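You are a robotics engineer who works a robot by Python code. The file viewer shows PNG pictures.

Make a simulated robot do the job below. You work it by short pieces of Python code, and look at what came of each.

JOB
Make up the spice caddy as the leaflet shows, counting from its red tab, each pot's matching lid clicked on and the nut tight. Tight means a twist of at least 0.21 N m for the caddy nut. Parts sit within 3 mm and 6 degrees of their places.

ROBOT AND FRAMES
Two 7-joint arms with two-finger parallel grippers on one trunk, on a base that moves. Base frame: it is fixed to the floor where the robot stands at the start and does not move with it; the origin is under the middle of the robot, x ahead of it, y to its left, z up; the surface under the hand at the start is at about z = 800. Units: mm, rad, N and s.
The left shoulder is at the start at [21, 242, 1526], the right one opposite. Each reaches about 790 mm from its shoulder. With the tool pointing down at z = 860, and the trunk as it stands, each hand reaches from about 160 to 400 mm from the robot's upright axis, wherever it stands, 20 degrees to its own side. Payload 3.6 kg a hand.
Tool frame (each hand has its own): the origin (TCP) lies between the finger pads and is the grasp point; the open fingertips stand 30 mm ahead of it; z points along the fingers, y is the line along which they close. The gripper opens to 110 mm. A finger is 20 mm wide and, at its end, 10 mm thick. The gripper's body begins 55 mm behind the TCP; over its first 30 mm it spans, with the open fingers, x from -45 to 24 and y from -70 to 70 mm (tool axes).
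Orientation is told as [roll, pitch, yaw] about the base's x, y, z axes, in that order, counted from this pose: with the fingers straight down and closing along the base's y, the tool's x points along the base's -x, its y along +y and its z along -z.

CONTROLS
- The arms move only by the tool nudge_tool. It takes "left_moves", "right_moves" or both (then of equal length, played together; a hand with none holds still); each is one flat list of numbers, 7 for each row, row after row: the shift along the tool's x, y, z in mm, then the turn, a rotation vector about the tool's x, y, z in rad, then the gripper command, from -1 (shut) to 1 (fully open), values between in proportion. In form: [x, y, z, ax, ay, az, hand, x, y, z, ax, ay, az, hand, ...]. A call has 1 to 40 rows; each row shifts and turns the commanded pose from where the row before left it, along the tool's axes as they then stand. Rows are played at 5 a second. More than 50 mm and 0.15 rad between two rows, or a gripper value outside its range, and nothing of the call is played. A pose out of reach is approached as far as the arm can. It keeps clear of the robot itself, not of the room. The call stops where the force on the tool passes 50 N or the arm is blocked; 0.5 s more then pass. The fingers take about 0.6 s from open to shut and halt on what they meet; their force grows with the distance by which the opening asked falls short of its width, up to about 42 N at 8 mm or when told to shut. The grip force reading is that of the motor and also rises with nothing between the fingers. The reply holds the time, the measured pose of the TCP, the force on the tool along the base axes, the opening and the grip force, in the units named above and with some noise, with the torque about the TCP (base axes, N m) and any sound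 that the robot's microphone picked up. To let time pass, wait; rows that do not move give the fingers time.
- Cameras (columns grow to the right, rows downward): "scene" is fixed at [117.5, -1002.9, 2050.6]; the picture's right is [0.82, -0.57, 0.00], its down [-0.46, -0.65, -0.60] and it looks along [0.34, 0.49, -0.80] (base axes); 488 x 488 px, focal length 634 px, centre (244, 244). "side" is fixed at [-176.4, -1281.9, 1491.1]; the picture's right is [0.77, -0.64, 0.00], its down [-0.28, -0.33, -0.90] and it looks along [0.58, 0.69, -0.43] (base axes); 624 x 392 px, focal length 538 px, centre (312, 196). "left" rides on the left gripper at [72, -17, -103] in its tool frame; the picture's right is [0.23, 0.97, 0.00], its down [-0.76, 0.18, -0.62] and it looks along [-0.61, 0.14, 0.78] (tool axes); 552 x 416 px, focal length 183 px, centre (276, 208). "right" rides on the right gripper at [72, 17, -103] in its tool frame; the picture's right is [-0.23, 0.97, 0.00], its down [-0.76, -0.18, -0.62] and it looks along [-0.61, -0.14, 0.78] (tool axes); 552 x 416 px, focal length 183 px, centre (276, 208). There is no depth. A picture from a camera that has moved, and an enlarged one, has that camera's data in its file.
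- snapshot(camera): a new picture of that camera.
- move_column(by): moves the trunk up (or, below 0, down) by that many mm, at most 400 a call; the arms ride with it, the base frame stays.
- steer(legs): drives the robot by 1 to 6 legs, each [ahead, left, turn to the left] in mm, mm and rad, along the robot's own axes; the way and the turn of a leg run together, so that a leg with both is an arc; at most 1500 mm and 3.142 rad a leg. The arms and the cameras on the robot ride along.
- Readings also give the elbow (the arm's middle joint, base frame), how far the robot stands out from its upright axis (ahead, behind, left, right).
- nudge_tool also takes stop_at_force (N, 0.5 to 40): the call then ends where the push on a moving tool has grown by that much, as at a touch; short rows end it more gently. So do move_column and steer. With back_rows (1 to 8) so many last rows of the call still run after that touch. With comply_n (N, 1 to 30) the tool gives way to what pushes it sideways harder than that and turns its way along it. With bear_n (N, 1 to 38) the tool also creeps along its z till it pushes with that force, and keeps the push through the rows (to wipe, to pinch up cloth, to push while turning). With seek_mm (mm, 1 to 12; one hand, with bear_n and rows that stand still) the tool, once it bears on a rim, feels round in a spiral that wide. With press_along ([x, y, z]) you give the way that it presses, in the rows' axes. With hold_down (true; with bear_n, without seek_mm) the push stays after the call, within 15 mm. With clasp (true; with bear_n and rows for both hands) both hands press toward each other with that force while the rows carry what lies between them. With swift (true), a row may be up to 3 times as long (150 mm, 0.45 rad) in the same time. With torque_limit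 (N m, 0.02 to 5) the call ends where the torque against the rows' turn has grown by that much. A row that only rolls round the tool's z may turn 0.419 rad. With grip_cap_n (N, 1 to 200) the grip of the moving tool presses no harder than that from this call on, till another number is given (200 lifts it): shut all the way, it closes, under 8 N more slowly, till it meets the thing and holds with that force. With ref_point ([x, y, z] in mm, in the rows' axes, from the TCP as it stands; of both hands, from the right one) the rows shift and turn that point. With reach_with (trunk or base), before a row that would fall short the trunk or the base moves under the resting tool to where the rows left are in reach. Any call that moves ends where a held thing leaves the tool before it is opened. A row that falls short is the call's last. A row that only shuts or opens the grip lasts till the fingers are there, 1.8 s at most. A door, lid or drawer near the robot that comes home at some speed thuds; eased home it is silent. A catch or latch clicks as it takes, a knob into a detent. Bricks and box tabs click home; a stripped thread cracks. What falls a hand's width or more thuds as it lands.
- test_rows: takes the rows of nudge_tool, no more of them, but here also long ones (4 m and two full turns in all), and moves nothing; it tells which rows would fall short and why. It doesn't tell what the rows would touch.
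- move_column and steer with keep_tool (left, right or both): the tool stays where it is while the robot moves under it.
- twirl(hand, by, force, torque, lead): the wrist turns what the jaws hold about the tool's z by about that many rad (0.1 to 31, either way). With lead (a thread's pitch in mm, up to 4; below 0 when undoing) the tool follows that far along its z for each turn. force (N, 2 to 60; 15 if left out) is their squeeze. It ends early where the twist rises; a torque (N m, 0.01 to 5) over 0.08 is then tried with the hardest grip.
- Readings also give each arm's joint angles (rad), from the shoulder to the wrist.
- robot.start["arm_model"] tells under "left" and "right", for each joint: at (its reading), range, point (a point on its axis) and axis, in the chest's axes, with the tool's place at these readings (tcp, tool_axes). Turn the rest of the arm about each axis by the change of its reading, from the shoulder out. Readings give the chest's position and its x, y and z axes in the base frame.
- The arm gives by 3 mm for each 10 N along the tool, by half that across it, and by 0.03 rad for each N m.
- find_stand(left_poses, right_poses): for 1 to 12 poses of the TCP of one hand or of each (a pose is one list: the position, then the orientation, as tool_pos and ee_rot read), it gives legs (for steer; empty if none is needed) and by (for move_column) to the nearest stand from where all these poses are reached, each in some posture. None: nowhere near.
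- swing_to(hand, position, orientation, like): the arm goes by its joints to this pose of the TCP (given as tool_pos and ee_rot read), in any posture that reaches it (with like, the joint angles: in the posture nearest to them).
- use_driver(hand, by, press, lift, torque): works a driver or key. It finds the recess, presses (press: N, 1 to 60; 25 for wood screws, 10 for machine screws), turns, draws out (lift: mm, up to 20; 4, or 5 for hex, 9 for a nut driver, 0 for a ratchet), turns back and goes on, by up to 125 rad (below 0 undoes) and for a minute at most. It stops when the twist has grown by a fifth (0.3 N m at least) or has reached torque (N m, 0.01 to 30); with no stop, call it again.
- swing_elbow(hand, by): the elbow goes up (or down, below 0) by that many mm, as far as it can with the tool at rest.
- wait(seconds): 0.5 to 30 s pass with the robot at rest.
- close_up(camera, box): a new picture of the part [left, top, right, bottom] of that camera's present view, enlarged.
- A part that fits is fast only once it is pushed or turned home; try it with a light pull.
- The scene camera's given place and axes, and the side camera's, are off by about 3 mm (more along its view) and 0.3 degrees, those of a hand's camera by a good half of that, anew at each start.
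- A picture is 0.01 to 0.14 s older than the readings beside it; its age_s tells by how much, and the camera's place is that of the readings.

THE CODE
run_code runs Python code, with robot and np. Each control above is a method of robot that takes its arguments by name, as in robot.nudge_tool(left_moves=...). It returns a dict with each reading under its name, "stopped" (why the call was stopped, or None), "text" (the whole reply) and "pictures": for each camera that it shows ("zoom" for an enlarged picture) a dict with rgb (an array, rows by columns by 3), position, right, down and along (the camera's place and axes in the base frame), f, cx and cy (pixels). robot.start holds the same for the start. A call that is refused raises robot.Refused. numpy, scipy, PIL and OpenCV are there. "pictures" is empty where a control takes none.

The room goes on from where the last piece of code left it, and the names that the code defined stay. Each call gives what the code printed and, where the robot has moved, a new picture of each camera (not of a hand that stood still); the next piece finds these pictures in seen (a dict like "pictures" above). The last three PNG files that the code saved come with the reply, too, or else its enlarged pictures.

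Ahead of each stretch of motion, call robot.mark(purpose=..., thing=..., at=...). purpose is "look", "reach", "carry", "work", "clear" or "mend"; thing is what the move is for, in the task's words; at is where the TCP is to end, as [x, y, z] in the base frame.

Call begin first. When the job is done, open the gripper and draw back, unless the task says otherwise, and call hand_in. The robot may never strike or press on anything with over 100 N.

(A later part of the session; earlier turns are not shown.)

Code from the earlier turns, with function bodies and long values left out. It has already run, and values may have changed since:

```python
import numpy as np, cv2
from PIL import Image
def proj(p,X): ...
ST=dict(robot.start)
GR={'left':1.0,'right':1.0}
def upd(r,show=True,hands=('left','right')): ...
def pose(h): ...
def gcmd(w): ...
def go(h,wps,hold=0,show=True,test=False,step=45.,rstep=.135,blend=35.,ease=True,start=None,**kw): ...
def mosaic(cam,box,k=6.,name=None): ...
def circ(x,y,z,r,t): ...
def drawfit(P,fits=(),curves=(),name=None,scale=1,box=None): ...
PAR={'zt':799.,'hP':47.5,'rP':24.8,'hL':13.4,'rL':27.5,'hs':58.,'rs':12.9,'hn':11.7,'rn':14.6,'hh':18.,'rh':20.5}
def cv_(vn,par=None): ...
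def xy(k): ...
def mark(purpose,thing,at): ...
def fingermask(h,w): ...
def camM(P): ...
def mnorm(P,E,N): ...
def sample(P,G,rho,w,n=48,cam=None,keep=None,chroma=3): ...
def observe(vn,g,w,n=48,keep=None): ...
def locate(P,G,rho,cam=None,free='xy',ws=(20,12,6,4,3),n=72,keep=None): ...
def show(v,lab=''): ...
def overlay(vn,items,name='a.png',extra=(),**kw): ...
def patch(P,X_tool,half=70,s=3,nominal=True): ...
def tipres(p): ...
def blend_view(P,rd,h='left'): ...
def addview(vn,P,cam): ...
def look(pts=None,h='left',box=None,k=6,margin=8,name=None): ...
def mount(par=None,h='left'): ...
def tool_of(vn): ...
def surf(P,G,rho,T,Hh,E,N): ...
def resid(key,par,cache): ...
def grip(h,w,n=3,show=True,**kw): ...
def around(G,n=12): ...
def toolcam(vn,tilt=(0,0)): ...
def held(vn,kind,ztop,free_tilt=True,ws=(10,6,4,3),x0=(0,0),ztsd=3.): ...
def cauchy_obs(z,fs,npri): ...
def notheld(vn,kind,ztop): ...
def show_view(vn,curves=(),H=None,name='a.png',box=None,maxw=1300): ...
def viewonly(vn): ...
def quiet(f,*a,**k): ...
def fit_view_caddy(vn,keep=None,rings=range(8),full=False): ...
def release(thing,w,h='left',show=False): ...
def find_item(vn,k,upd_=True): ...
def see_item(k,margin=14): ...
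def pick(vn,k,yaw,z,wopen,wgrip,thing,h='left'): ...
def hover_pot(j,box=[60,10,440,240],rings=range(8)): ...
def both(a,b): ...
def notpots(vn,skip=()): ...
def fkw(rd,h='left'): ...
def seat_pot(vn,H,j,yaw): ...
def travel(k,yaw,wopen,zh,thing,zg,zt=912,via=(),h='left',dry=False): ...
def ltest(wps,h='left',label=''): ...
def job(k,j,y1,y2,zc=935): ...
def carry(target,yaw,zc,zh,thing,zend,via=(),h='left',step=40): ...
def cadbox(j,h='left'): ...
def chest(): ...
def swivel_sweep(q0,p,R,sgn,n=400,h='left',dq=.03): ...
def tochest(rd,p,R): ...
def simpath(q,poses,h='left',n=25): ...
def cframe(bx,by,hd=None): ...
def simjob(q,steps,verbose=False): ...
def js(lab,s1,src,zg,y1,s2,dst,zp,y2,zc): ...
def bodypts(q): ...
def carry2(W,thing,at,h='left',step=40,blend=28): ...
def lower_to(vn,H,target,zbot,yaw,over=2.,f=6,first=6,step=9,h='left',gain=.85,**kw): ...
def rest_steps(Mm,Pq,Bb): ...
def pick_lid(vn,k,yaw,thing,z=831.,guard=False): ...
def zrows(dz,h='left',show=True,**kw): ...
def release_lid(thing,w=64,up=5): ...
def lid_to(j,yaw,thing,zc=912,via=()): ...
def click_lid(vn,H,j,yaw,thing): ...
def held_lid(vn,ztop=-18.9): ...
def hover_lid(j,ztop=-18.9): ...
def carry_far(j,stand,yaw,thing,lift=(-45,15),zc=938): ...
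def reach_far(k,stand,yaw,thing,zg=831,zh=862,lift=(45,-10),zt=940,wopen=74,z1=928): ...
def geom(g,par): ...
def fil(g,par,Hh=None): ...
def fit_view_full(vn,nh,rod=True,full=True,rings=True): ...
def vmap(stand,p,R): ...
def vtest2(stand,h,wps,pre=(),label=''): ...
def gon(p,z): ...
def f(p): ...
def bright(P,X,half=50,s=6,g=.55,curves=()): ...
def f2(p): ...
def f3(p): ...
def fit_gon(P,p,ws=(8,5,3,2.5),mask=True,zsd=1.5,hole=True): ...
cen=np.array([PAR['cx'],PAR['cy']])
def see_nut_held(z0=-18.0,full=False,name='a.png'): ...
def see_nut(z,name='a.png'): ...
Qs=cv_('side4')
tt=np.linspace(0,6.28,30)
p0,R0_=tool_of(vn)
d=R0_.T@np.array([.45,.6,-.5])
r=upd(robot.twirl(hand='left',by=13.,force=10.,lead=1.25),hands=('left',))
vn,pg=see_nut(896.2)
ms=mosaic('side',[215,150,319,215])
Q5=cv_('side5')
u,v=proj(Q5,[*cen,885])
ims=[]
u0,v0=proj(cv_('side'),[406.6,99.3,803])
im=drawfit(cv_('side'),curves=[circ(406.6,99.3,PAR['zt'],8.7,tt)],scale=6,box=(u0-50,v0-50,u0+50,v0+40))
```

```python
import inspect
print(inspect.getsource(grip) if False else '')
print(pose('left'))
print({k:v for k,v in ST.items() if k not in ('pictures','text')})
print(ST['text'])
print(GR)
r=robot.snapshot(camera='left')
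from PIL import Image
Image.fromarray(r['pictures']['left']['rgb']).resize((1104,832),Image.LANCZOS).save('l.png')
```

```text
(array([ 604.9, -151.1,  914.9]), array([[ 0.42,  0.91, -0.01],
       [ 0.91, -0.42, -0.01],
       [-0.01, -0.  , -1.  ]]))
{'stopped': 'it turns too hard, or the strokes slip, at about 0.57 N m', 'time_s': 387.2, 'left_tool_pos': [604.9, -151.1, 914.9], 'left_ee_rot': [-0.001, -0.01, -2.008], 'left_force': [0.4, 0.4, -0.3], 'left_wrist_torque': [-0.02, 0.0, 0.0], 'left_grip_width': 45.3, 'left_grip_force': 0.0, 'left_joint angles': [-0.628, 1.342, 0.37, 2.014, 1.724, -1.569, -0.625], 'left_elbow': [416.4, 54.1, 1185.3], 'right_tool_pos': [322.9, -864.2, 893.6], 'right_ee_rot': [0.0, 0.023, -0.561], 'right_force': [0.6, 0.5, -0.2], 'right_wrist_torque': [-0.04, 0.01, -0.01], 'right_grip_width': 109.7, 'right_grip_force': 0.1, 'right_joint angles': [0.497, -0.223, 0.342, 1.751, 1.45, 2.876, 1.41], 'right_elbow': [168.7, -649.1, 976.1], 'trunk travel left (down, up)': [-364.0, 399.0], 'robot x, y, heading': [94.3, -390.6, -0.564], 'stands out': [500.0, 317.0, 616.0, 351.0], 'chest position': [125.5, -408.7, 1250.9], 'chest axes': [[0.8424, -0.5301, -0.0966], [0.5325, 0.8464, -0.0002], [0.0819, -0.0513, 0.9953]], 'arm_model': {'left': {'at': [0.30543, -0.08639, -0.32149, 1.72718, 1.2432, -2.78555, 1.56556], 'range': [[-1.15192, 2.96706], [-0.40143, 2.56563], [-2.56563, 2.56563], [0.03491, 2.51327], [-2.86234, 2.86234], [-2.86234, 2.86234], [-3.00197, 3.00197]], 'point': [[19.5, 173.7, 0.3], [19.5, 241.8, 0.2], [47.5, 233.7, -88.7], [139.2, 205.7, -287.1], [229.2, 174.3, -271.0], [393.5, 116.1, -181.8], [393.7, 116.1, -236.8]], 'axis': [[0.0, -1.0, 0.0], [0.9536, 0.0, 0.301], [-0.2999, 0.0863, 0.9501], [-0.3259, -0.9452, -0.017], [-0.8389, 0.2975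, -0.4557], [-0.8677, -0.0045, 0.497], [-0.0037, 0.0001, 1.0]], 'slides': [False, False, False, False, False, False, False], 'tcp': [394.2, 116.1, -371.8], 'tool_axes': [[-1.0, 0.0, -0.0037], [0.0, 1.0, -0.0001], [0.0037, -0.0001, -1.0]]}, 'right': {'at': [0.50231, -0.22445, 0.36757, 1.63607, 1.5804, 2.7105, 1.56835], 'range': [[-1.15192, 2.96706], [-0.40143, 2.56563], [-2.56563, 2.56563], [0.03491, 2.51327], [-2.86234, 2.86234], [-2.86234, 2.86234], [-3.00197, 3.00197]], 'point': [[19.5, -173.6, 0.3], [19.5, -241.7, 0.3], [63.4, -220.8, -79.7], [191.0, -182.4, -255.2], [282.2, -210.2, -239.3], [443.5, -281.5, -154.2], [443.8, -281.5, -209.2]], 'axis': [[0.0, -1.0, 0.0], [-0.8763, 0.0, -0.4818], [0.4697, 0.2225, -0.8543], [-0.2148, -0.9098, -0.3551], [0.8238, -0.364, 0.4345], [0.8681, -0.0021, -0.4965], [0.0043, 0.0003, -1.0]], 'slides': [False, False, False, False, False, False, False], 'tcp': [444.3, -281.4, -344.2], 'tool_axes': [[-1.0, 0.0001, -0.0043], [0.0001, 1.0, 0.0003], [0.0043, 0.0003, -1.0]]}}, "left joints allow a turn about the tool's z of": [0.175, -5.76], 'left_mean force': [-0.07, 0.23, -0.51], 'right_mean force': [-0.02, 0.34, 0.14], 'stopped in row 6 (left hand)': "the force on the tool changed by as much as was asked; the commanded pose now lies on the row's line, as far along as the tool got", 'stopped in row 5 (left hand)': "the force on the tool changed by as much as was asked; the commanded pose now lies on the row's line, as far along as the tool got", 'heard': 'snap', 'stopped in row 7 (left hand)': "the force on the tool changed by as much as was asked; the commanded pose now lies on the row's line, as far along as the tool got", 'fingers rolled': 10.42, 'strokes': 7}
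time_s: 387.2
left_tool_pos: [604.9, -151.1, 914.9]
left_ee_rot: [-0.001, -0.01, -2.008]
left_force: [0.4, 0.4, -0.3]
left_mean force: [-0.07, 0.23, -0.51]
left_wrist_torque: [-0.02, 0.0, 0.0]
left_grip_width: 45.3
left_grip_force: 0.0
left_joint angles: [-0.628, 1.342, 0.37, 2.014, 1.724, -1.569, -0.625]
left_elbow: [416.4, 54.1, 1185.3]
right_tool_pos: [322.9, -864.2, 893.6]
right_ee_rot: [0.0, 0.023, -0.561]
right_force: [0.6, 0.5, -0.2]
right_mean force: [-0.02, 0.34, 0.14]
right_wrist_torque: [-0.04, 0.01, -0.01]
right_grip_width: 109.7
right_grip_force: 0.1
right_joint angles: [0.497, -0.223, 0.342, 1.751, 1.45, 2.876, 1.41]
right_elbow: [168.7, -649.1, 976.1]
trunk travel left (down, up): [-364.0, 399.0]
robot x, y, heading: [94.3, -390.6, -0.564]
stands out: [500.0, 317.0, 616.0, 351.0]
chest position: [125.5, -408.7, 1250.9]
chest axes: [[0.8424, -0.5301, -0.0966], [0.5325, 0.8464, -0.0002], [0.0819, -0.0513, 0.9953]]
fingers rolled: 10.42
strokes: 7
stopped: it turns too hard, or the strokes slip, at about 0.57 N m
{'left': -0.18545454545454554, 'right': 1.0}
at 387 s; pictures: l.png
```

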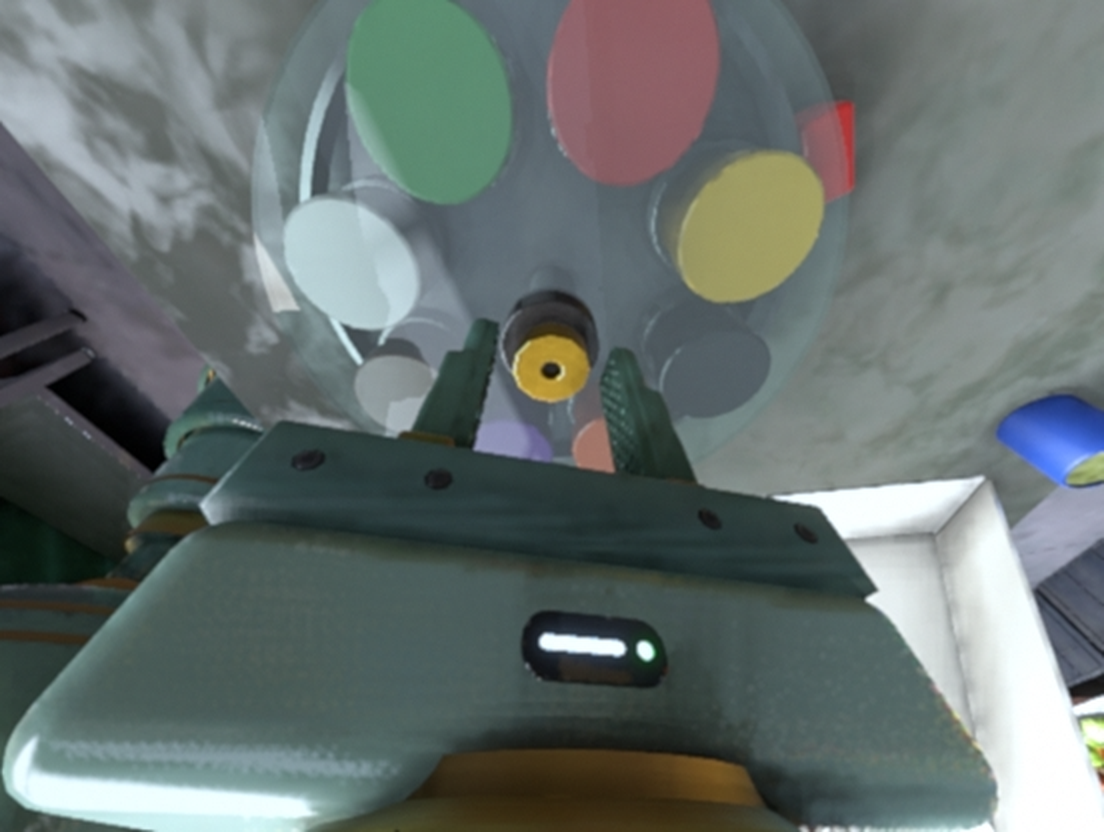

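```python
vn,pg0=see_nut(897.0)
print(vn,pg0)
p,R=pose('left')
mark('work','caddy nut: check that it is tight',p)
r=robot.nudge_tool(left_moves=[0,0,0,0,0,0,gcmd(15)]*1+[0,0,0,0,0,0,gcmd(15)]*2,grip_cap_n=200)
upd(r); GR['left']=gcmd(15)
for k in ('stopped','left_tool_pos','left_ee_rot','left_force','left_wrist_torque','left_grip_width','left_grip_force','heard'):
    print(k,r.get(k))
```

```text
ring 12 0.25; rim 30 0.18; lid 173 0.15; view corr [ 0.14  0.04 -0.91  0.2  -0.51  0.79]
nut 604.86 -150.00 top 896.94 phi 18.7 rms 0.67 inl 0.90 n 60
tool [ 605.36 -149.72  914.95] [  -0.05   -0.59 -115.11] nut top if on the axis 898.11
w52 [ 604.86 -150.    896.94    0.33]
t 388.2 stopped: None base [94.3, -390.6, -0.564] chest z 1250.9
  left [604.7, -150.6, 915.3] [-0.001, -0.01, -2.008] F [-0.5, 0.9, -0.1] T [-0.08, 0.06, -0.02] w 28.4 41.7 el [418.2, 57.4, 1186.1] q [-0.632, 1.337, 0.377, 2.016, 1.724, -1.576, -0.625]
  right [323.0, -864.2, 893.6] [0.0, 0.023, -0.561] F [0.2, -0.3, 0.2] T [0.02, 0.01, -0.01] w 109.7 0.0 el [168.7, -649.1, 976.1] q [0.497, -0.223, 0.342, 1.751, 1.45, 2.876, 1.41]
   > left joints allow a turn about the tool's z of: [2.443, -3.665]
stopped None
left_tool_pos [604.7, -150.6, 915.3]
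left_ee_rot [-0.001, -0.01, -2.008]
left_force [-0.5, 0.9, -0.1]
left_wrist_torque [-0.08, 0.06, -0.02]
left_grip_width 28.4
left_grip_force 41.7
heard None
at 388 s; pictures: scene, left, side, a.png
```

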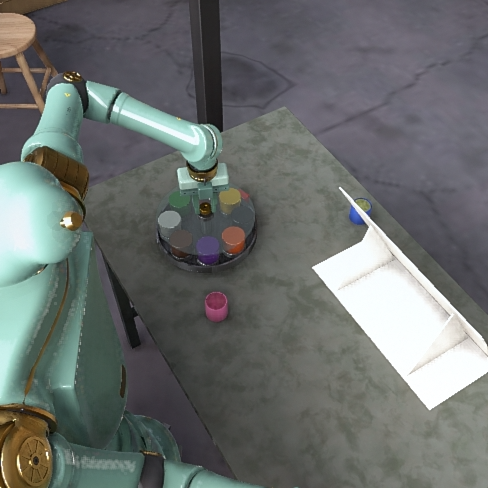

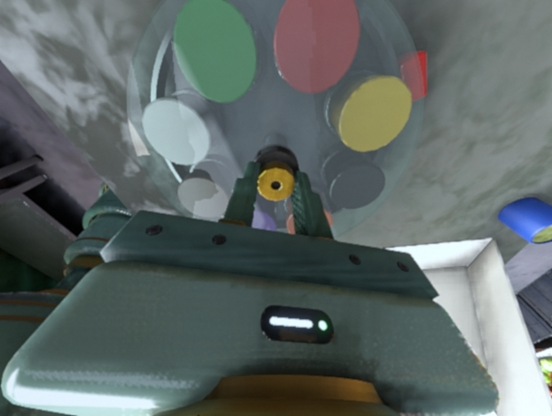

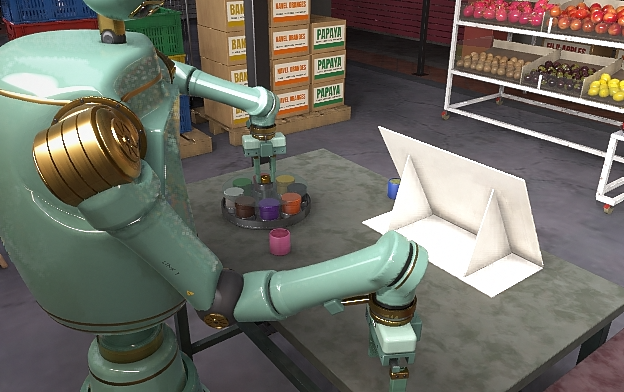

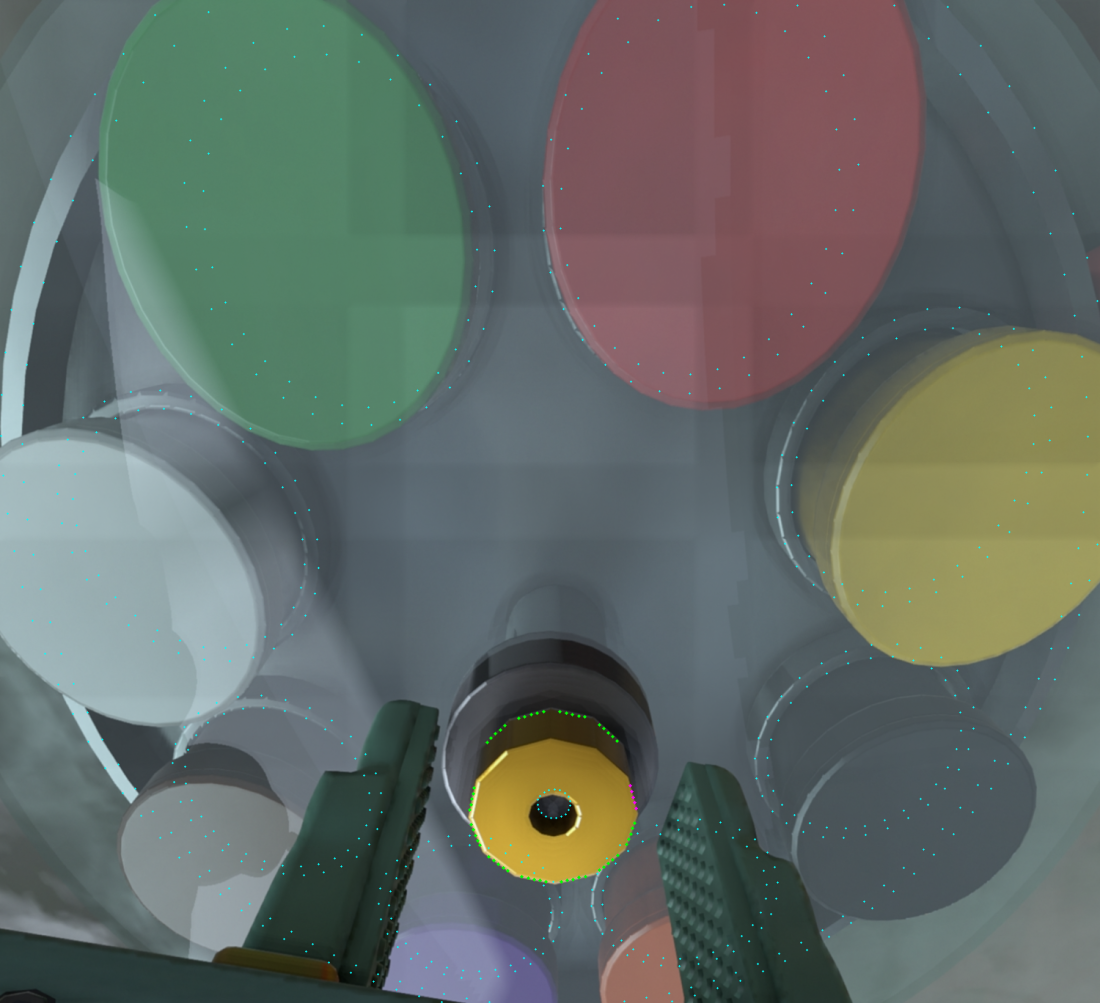

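```python
g=gcmd(15)
y0=ST['left_ee_rot'][2]
rows=[]
for i in range(12): rows+=[0,0,0,0,0,0.008,g]
r=robot.nudge_tool(left_moves=rows,torque_limit=0.27)
upd(r)
print(r['text'])
print('rolled',y0-r['left_ee_rot'][2])
```

```text
t 389.4 stopped: stopped in row 4 (left hand): the torque grew by the amount asked; the commanded pose is now the measured one base [94.2, -390.6, -0.564] chest z 1250.9
  left [604.6, -150.8, 915.3] [-0.002, -0.008, -2.023] F [-0.8, 0.6, 0.8] T [0.1, -0.11, -0.07] w 28.4 41.6 el [417.9, 55.7, 1187.1] q [-0.628, 1.342, 0.372, 2.014, 1.724, -1.573, -0.635]
  right [322.6, -864.1, 893.7] [0.0, 0.023, -0.561] F [-0.3, -0.1, 0.2] T [-0.02, 0.03, 0.0] w 109.7 0.1 el [168.7, -649.1, 976.1] q [0.497, -0.223, 0.342, 1.751, 1.45, 2.876, 1.41]
   > left joints allow a turn about the tool's z of: [2.443, -3.665]
   > stopped in row 4 (left hand): the torque grew by the amount asked; the commanded pose is now the measured one
time_s: 389.4
left_tool_pos: [604.6, -150.8, 915.3]
left_ee_rot: [-0.002, -0.008, -2.023]
left_force: [-0.8, 0.6, 0.8]
left_wrist_torque: [0.1, -0.11, -0.07]
left_grip_width: 28.4
left_grip_force: 41.6
left_joint angles: [-0.628, 1.342, 0.372, 2.014, 1.724, -1.573, -0.635]
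left_elbow: [417.9, 55.7, 1187.1]
right_tool_pos: [322.6, -864.1, 893.7]
right_ee_rot: [0.0, 0.023, -0.561]
right_force: [-0.3, -0.1, 0.2]
right_wrist_torque: [-0.02, 0.03, 0.0]
right_grip_width: 109.7
right_grip_force: 0.1
right_joint angles: [0.497, -0.223, 0.342, 1.751, 1.45, 2.876, 1.41]
right_elbow: [168.7, -649.1, 976.1]
left joints allow a turn about the tool's z of: [2.443, -3.665]
trunk travel left (down, up): [-364.0, 399.0]
robot x, y, heading: [94.2, -390.6, -0.564]
stands out: [500.0, 317.0, 616.0, 351.0]
chest position: [125.2, -408.6, 1250.9]
chest axes: [[0.8424, -0.5301, -0.0964], [0.5326, 0.8464, -0.0001], [0.0816, -0.0512, 0.9953]]
stopped in row 4 (left hand): the torque grew by the amount asked; the commanded pose is now the measured one
rolled 0.015000000000000124
at 389 s; pictures: scene, side
```

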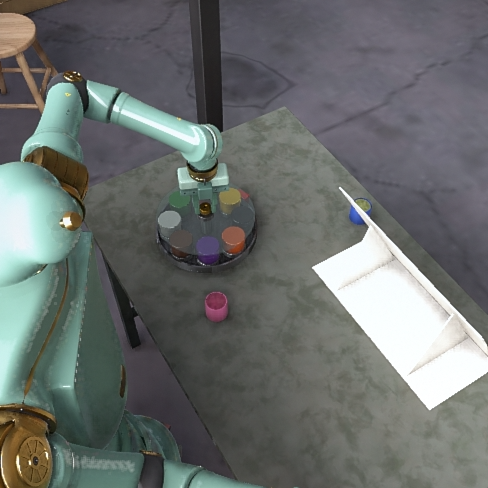

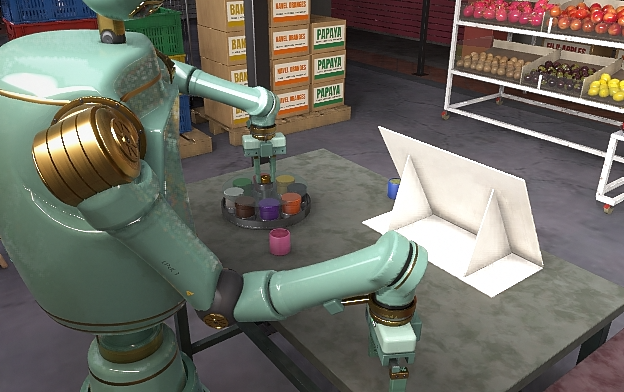

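```python
for i in range(5):
    r=robot.nudge_tool(left_moves=[0,0,0,0,0,0.012 if i==0 else 0.005,g, 0,0,0,0,0,0,g])
    print(i,r['left_wrist_torque'],r['left_ee_rot'],r['left_force'],r['left_grip_width'],r['stopped'],r.get('heard'))
    if abs(r['left_wrist_torque'][2])>=0.26 or r['stopped']: break
upd(r)
```

```text
0 [-0.07, 0.11, 0.2] [-0.002, -0.008, -2.025] [-0.5, 1.2, 2.4] 28.4 None None
1 [0.1, -0.05, 0.19] [-0.001, -0.006, -2.026] [-0.4, 0.7, -0.2] 28.4 None None
2 [0.03, 0.01, 0.38] [-0.004, -0.007, -2.035] [-1.9, 0.0, 1.2] 28.4 None None
t 390.8 stopped: None base [94.3, -390.6, -0.564] chest z 1250.9
  left [604.6, -150.8, 915.3] [-0.004, -0.007, -2.035] F [-1.9, 0.0, 1.2] T [0.03, 0.01, 0.38] w 28.4 41.5 el [417.9, 55.7, 1187.1] q [-0.628, 1.342, 0.37, 2.014, 1.724, -1.573, -0.646]
  right [322.7, -864.2, 893.7] [0.0, 0.023, -0.561] F [0.1, -0.3, 0.8] T [0.01, 0.01, -0.02] w 109.7 0.1 el [168.7, -649.1, 976.1] q [0.497, -0.223, 0.342, 1.751, 1.45, 2.876, 1.41]
   > left joints allow a turn about the tool's z of: [2.269, -3.665]
at 391 s; pictures: scene, side
```

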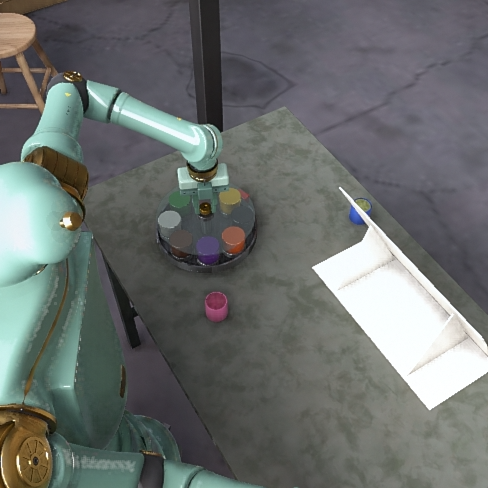

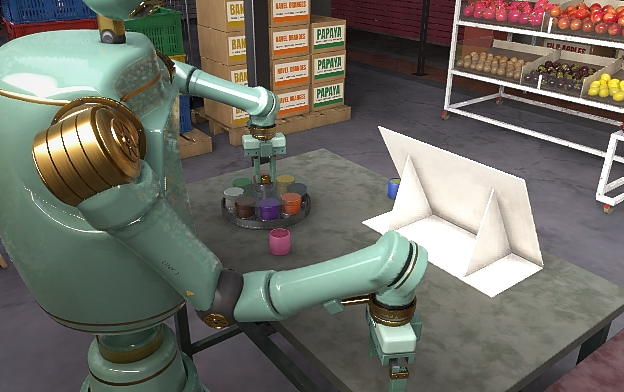

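```python
p,R=pose('left')
tgt=np.array([520.,-95.,1020.])
mark('clear','caddy nut',tgt)
r=robot.nudge_tool(left_moves=[0,0,0,0,0,0,gcmd(50)])
upd(r); GR['left']=gcmd(50)
p,R=pose('left')
go('left',[(p+np.array([0,0,45.]),None,gcmd(70)),(tgt,None,1.0)],test=True)
```

```text
t 391.4 stopped: None base [94.3, -390.6, -0.564] chest z 1250.9
  left [605.1, -150.9, 914.9] [-0.003, -0.007, -2.041] F [0.7, -0.9, -0.2] T [-0.01, 0.02, 0.03] w 50.3 0.1 el [413.5, 55.5, 1185.1] q [-0.627, 1.344, 0.367, 2.012, 1.723, -1.571, -0.654]
  right [322.9, -864.3, 893.7] [0.0, 0.023, -0.562] F [-0.2, -0.5, -0.1] T [0.01, -0.03, -0.01] w 109.7 0.0 el [168.7, -649.1, 976.1] q [0.497, -0.223, 0.342, 1.751, 1.45, 2.876, 1.41]
   > left joints allow a turn about the tool's z of: [2.269, -3.665]
5 rows: every row is in reach
at 391 s; pictures: scene, left, side
```

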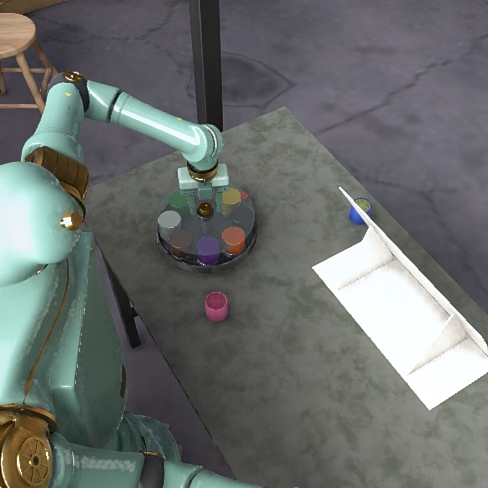

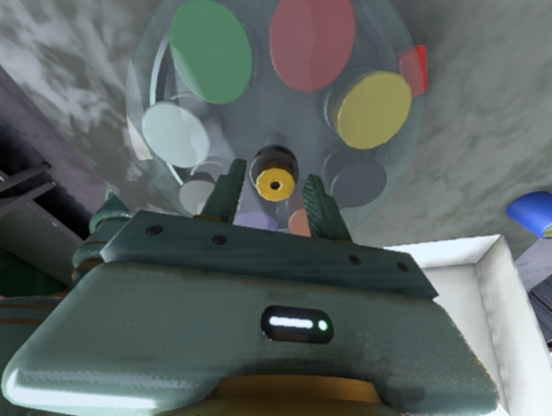

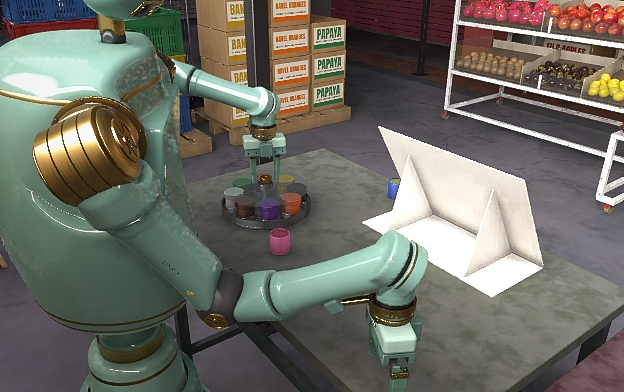

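```python
go('left',[(p+np.array([0,0,45.]),None,gcmd(70)),(tgt,None,1.0)])
a=robot.close_up(camera='scene',box=[145,160,270,285])['pictures']['zoom']['rgb']
b=robot.close_up(camera='side',box=[210,160,325,240])['pictures']['zoom']['rgb']
c=robot.snapshot(camera='left')['pictures']['left']['rgb']
Image.fromarray(a).resize((900,900),Image.LANCZOS).save('f1.png')
Image.fromarray(b).resize((1150,800),Image.LANCZOS).save('f2.png')
Image.fromarray(c).resize((1104,832),Image.LANCZOS).save('f3.png')
```

```text
t 392.8 stopped: None base [94.3, -390.6, -0.564] chest z 1250.8
  left [517.9, -94.4, 1020.6] [0.003, -0.009, -2.044] F [-0.8, 0.2, 0.6] T [-0.02, 0.01, -0.01] w 109.9 0.1 el [295.1, 82.2, 1151.0] q [-0.923, 0.92, 1.119, 2.377, 2.164, -2.255, -0.464]
   > left joints allow a turn about the tool's z of: [2.967, -3.491]
at 393 s; pictures: scene, left, side, f1.png, f2.png, f3.png
```

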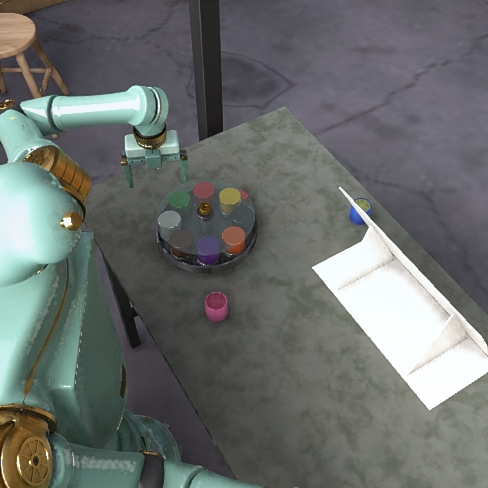

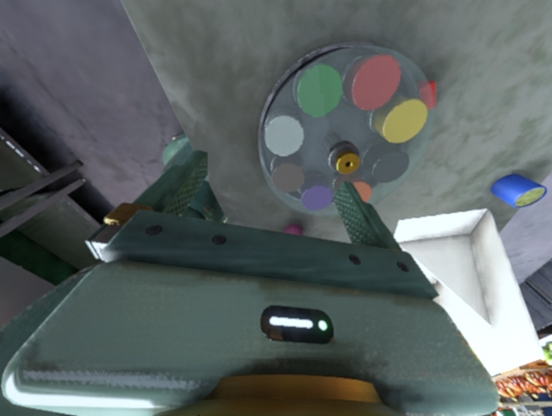

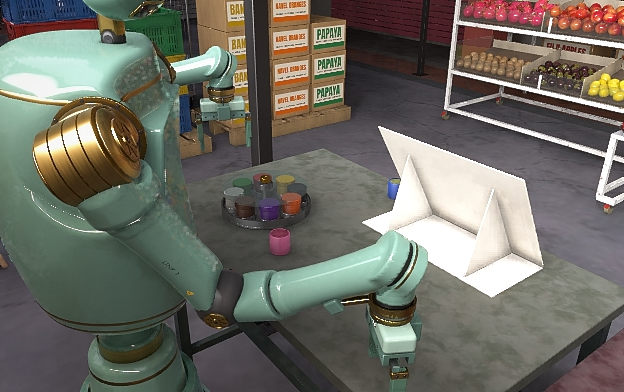

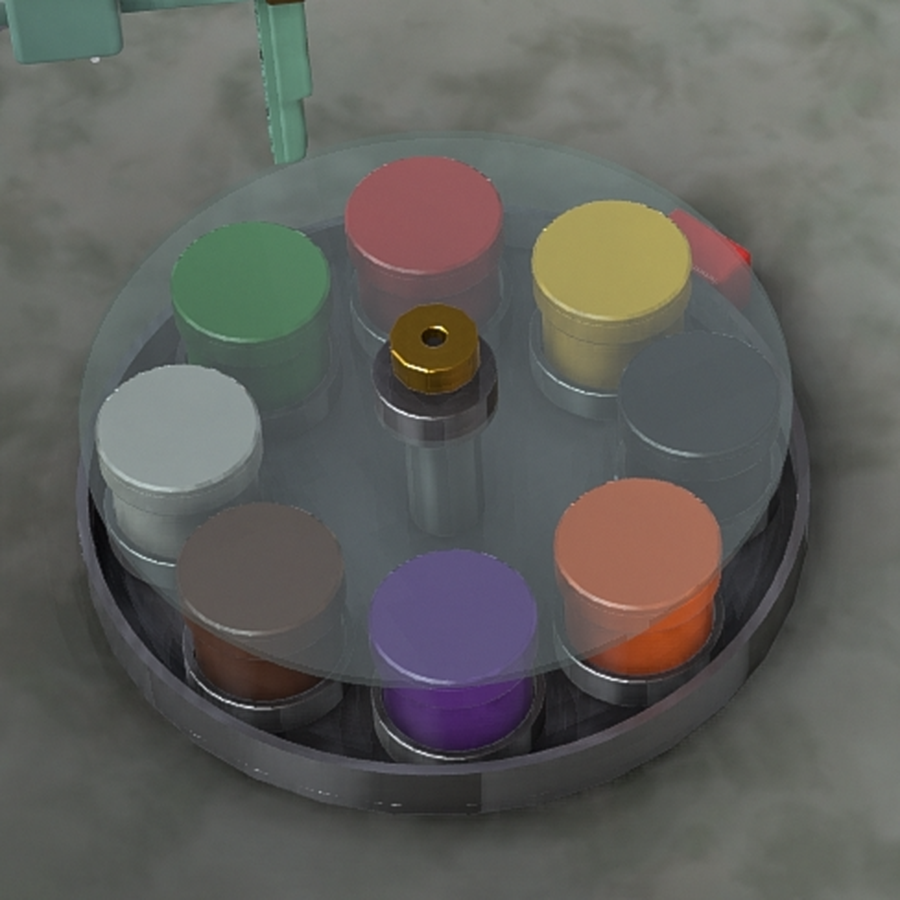

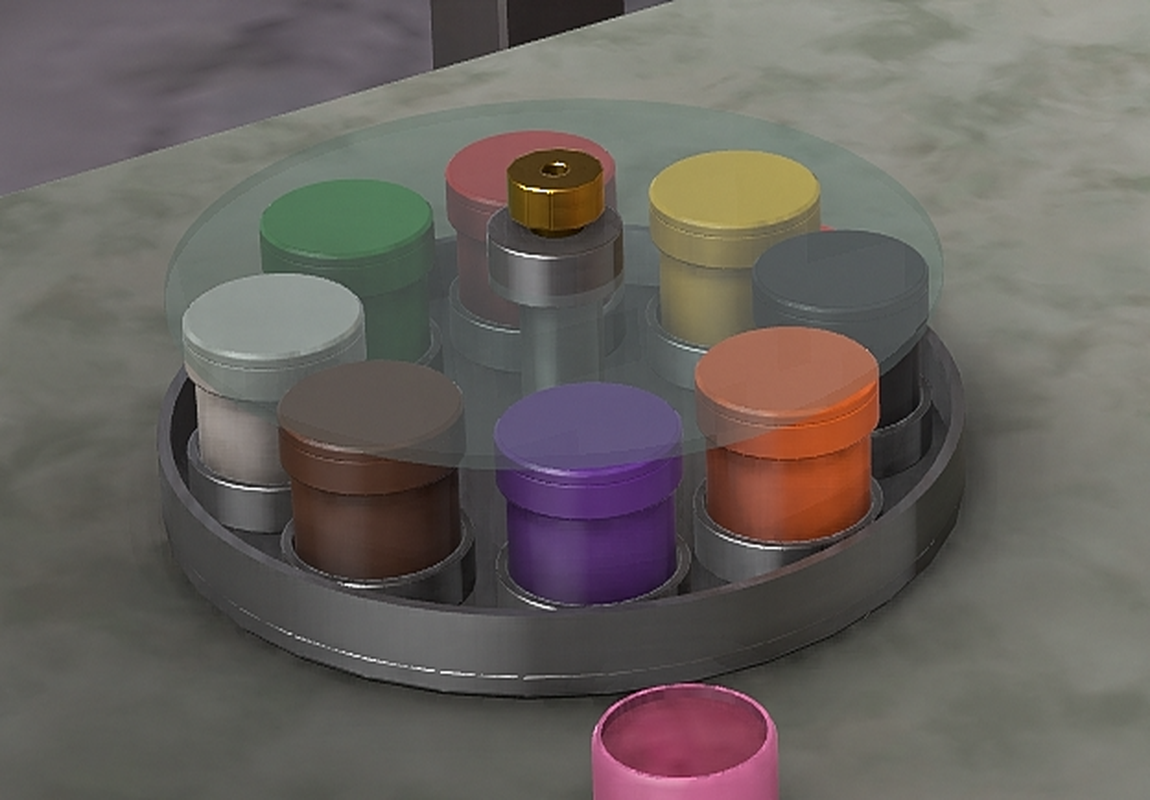

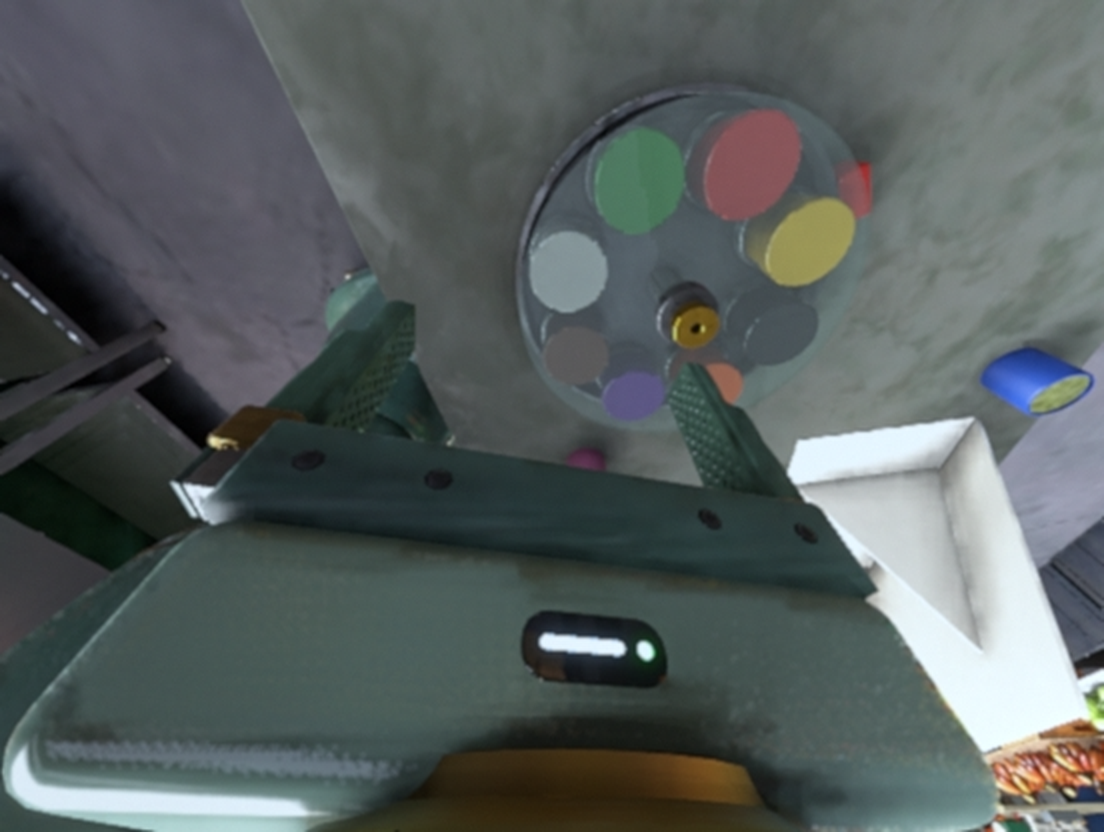

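Request:
hand_in()

```text
Handed in.
```

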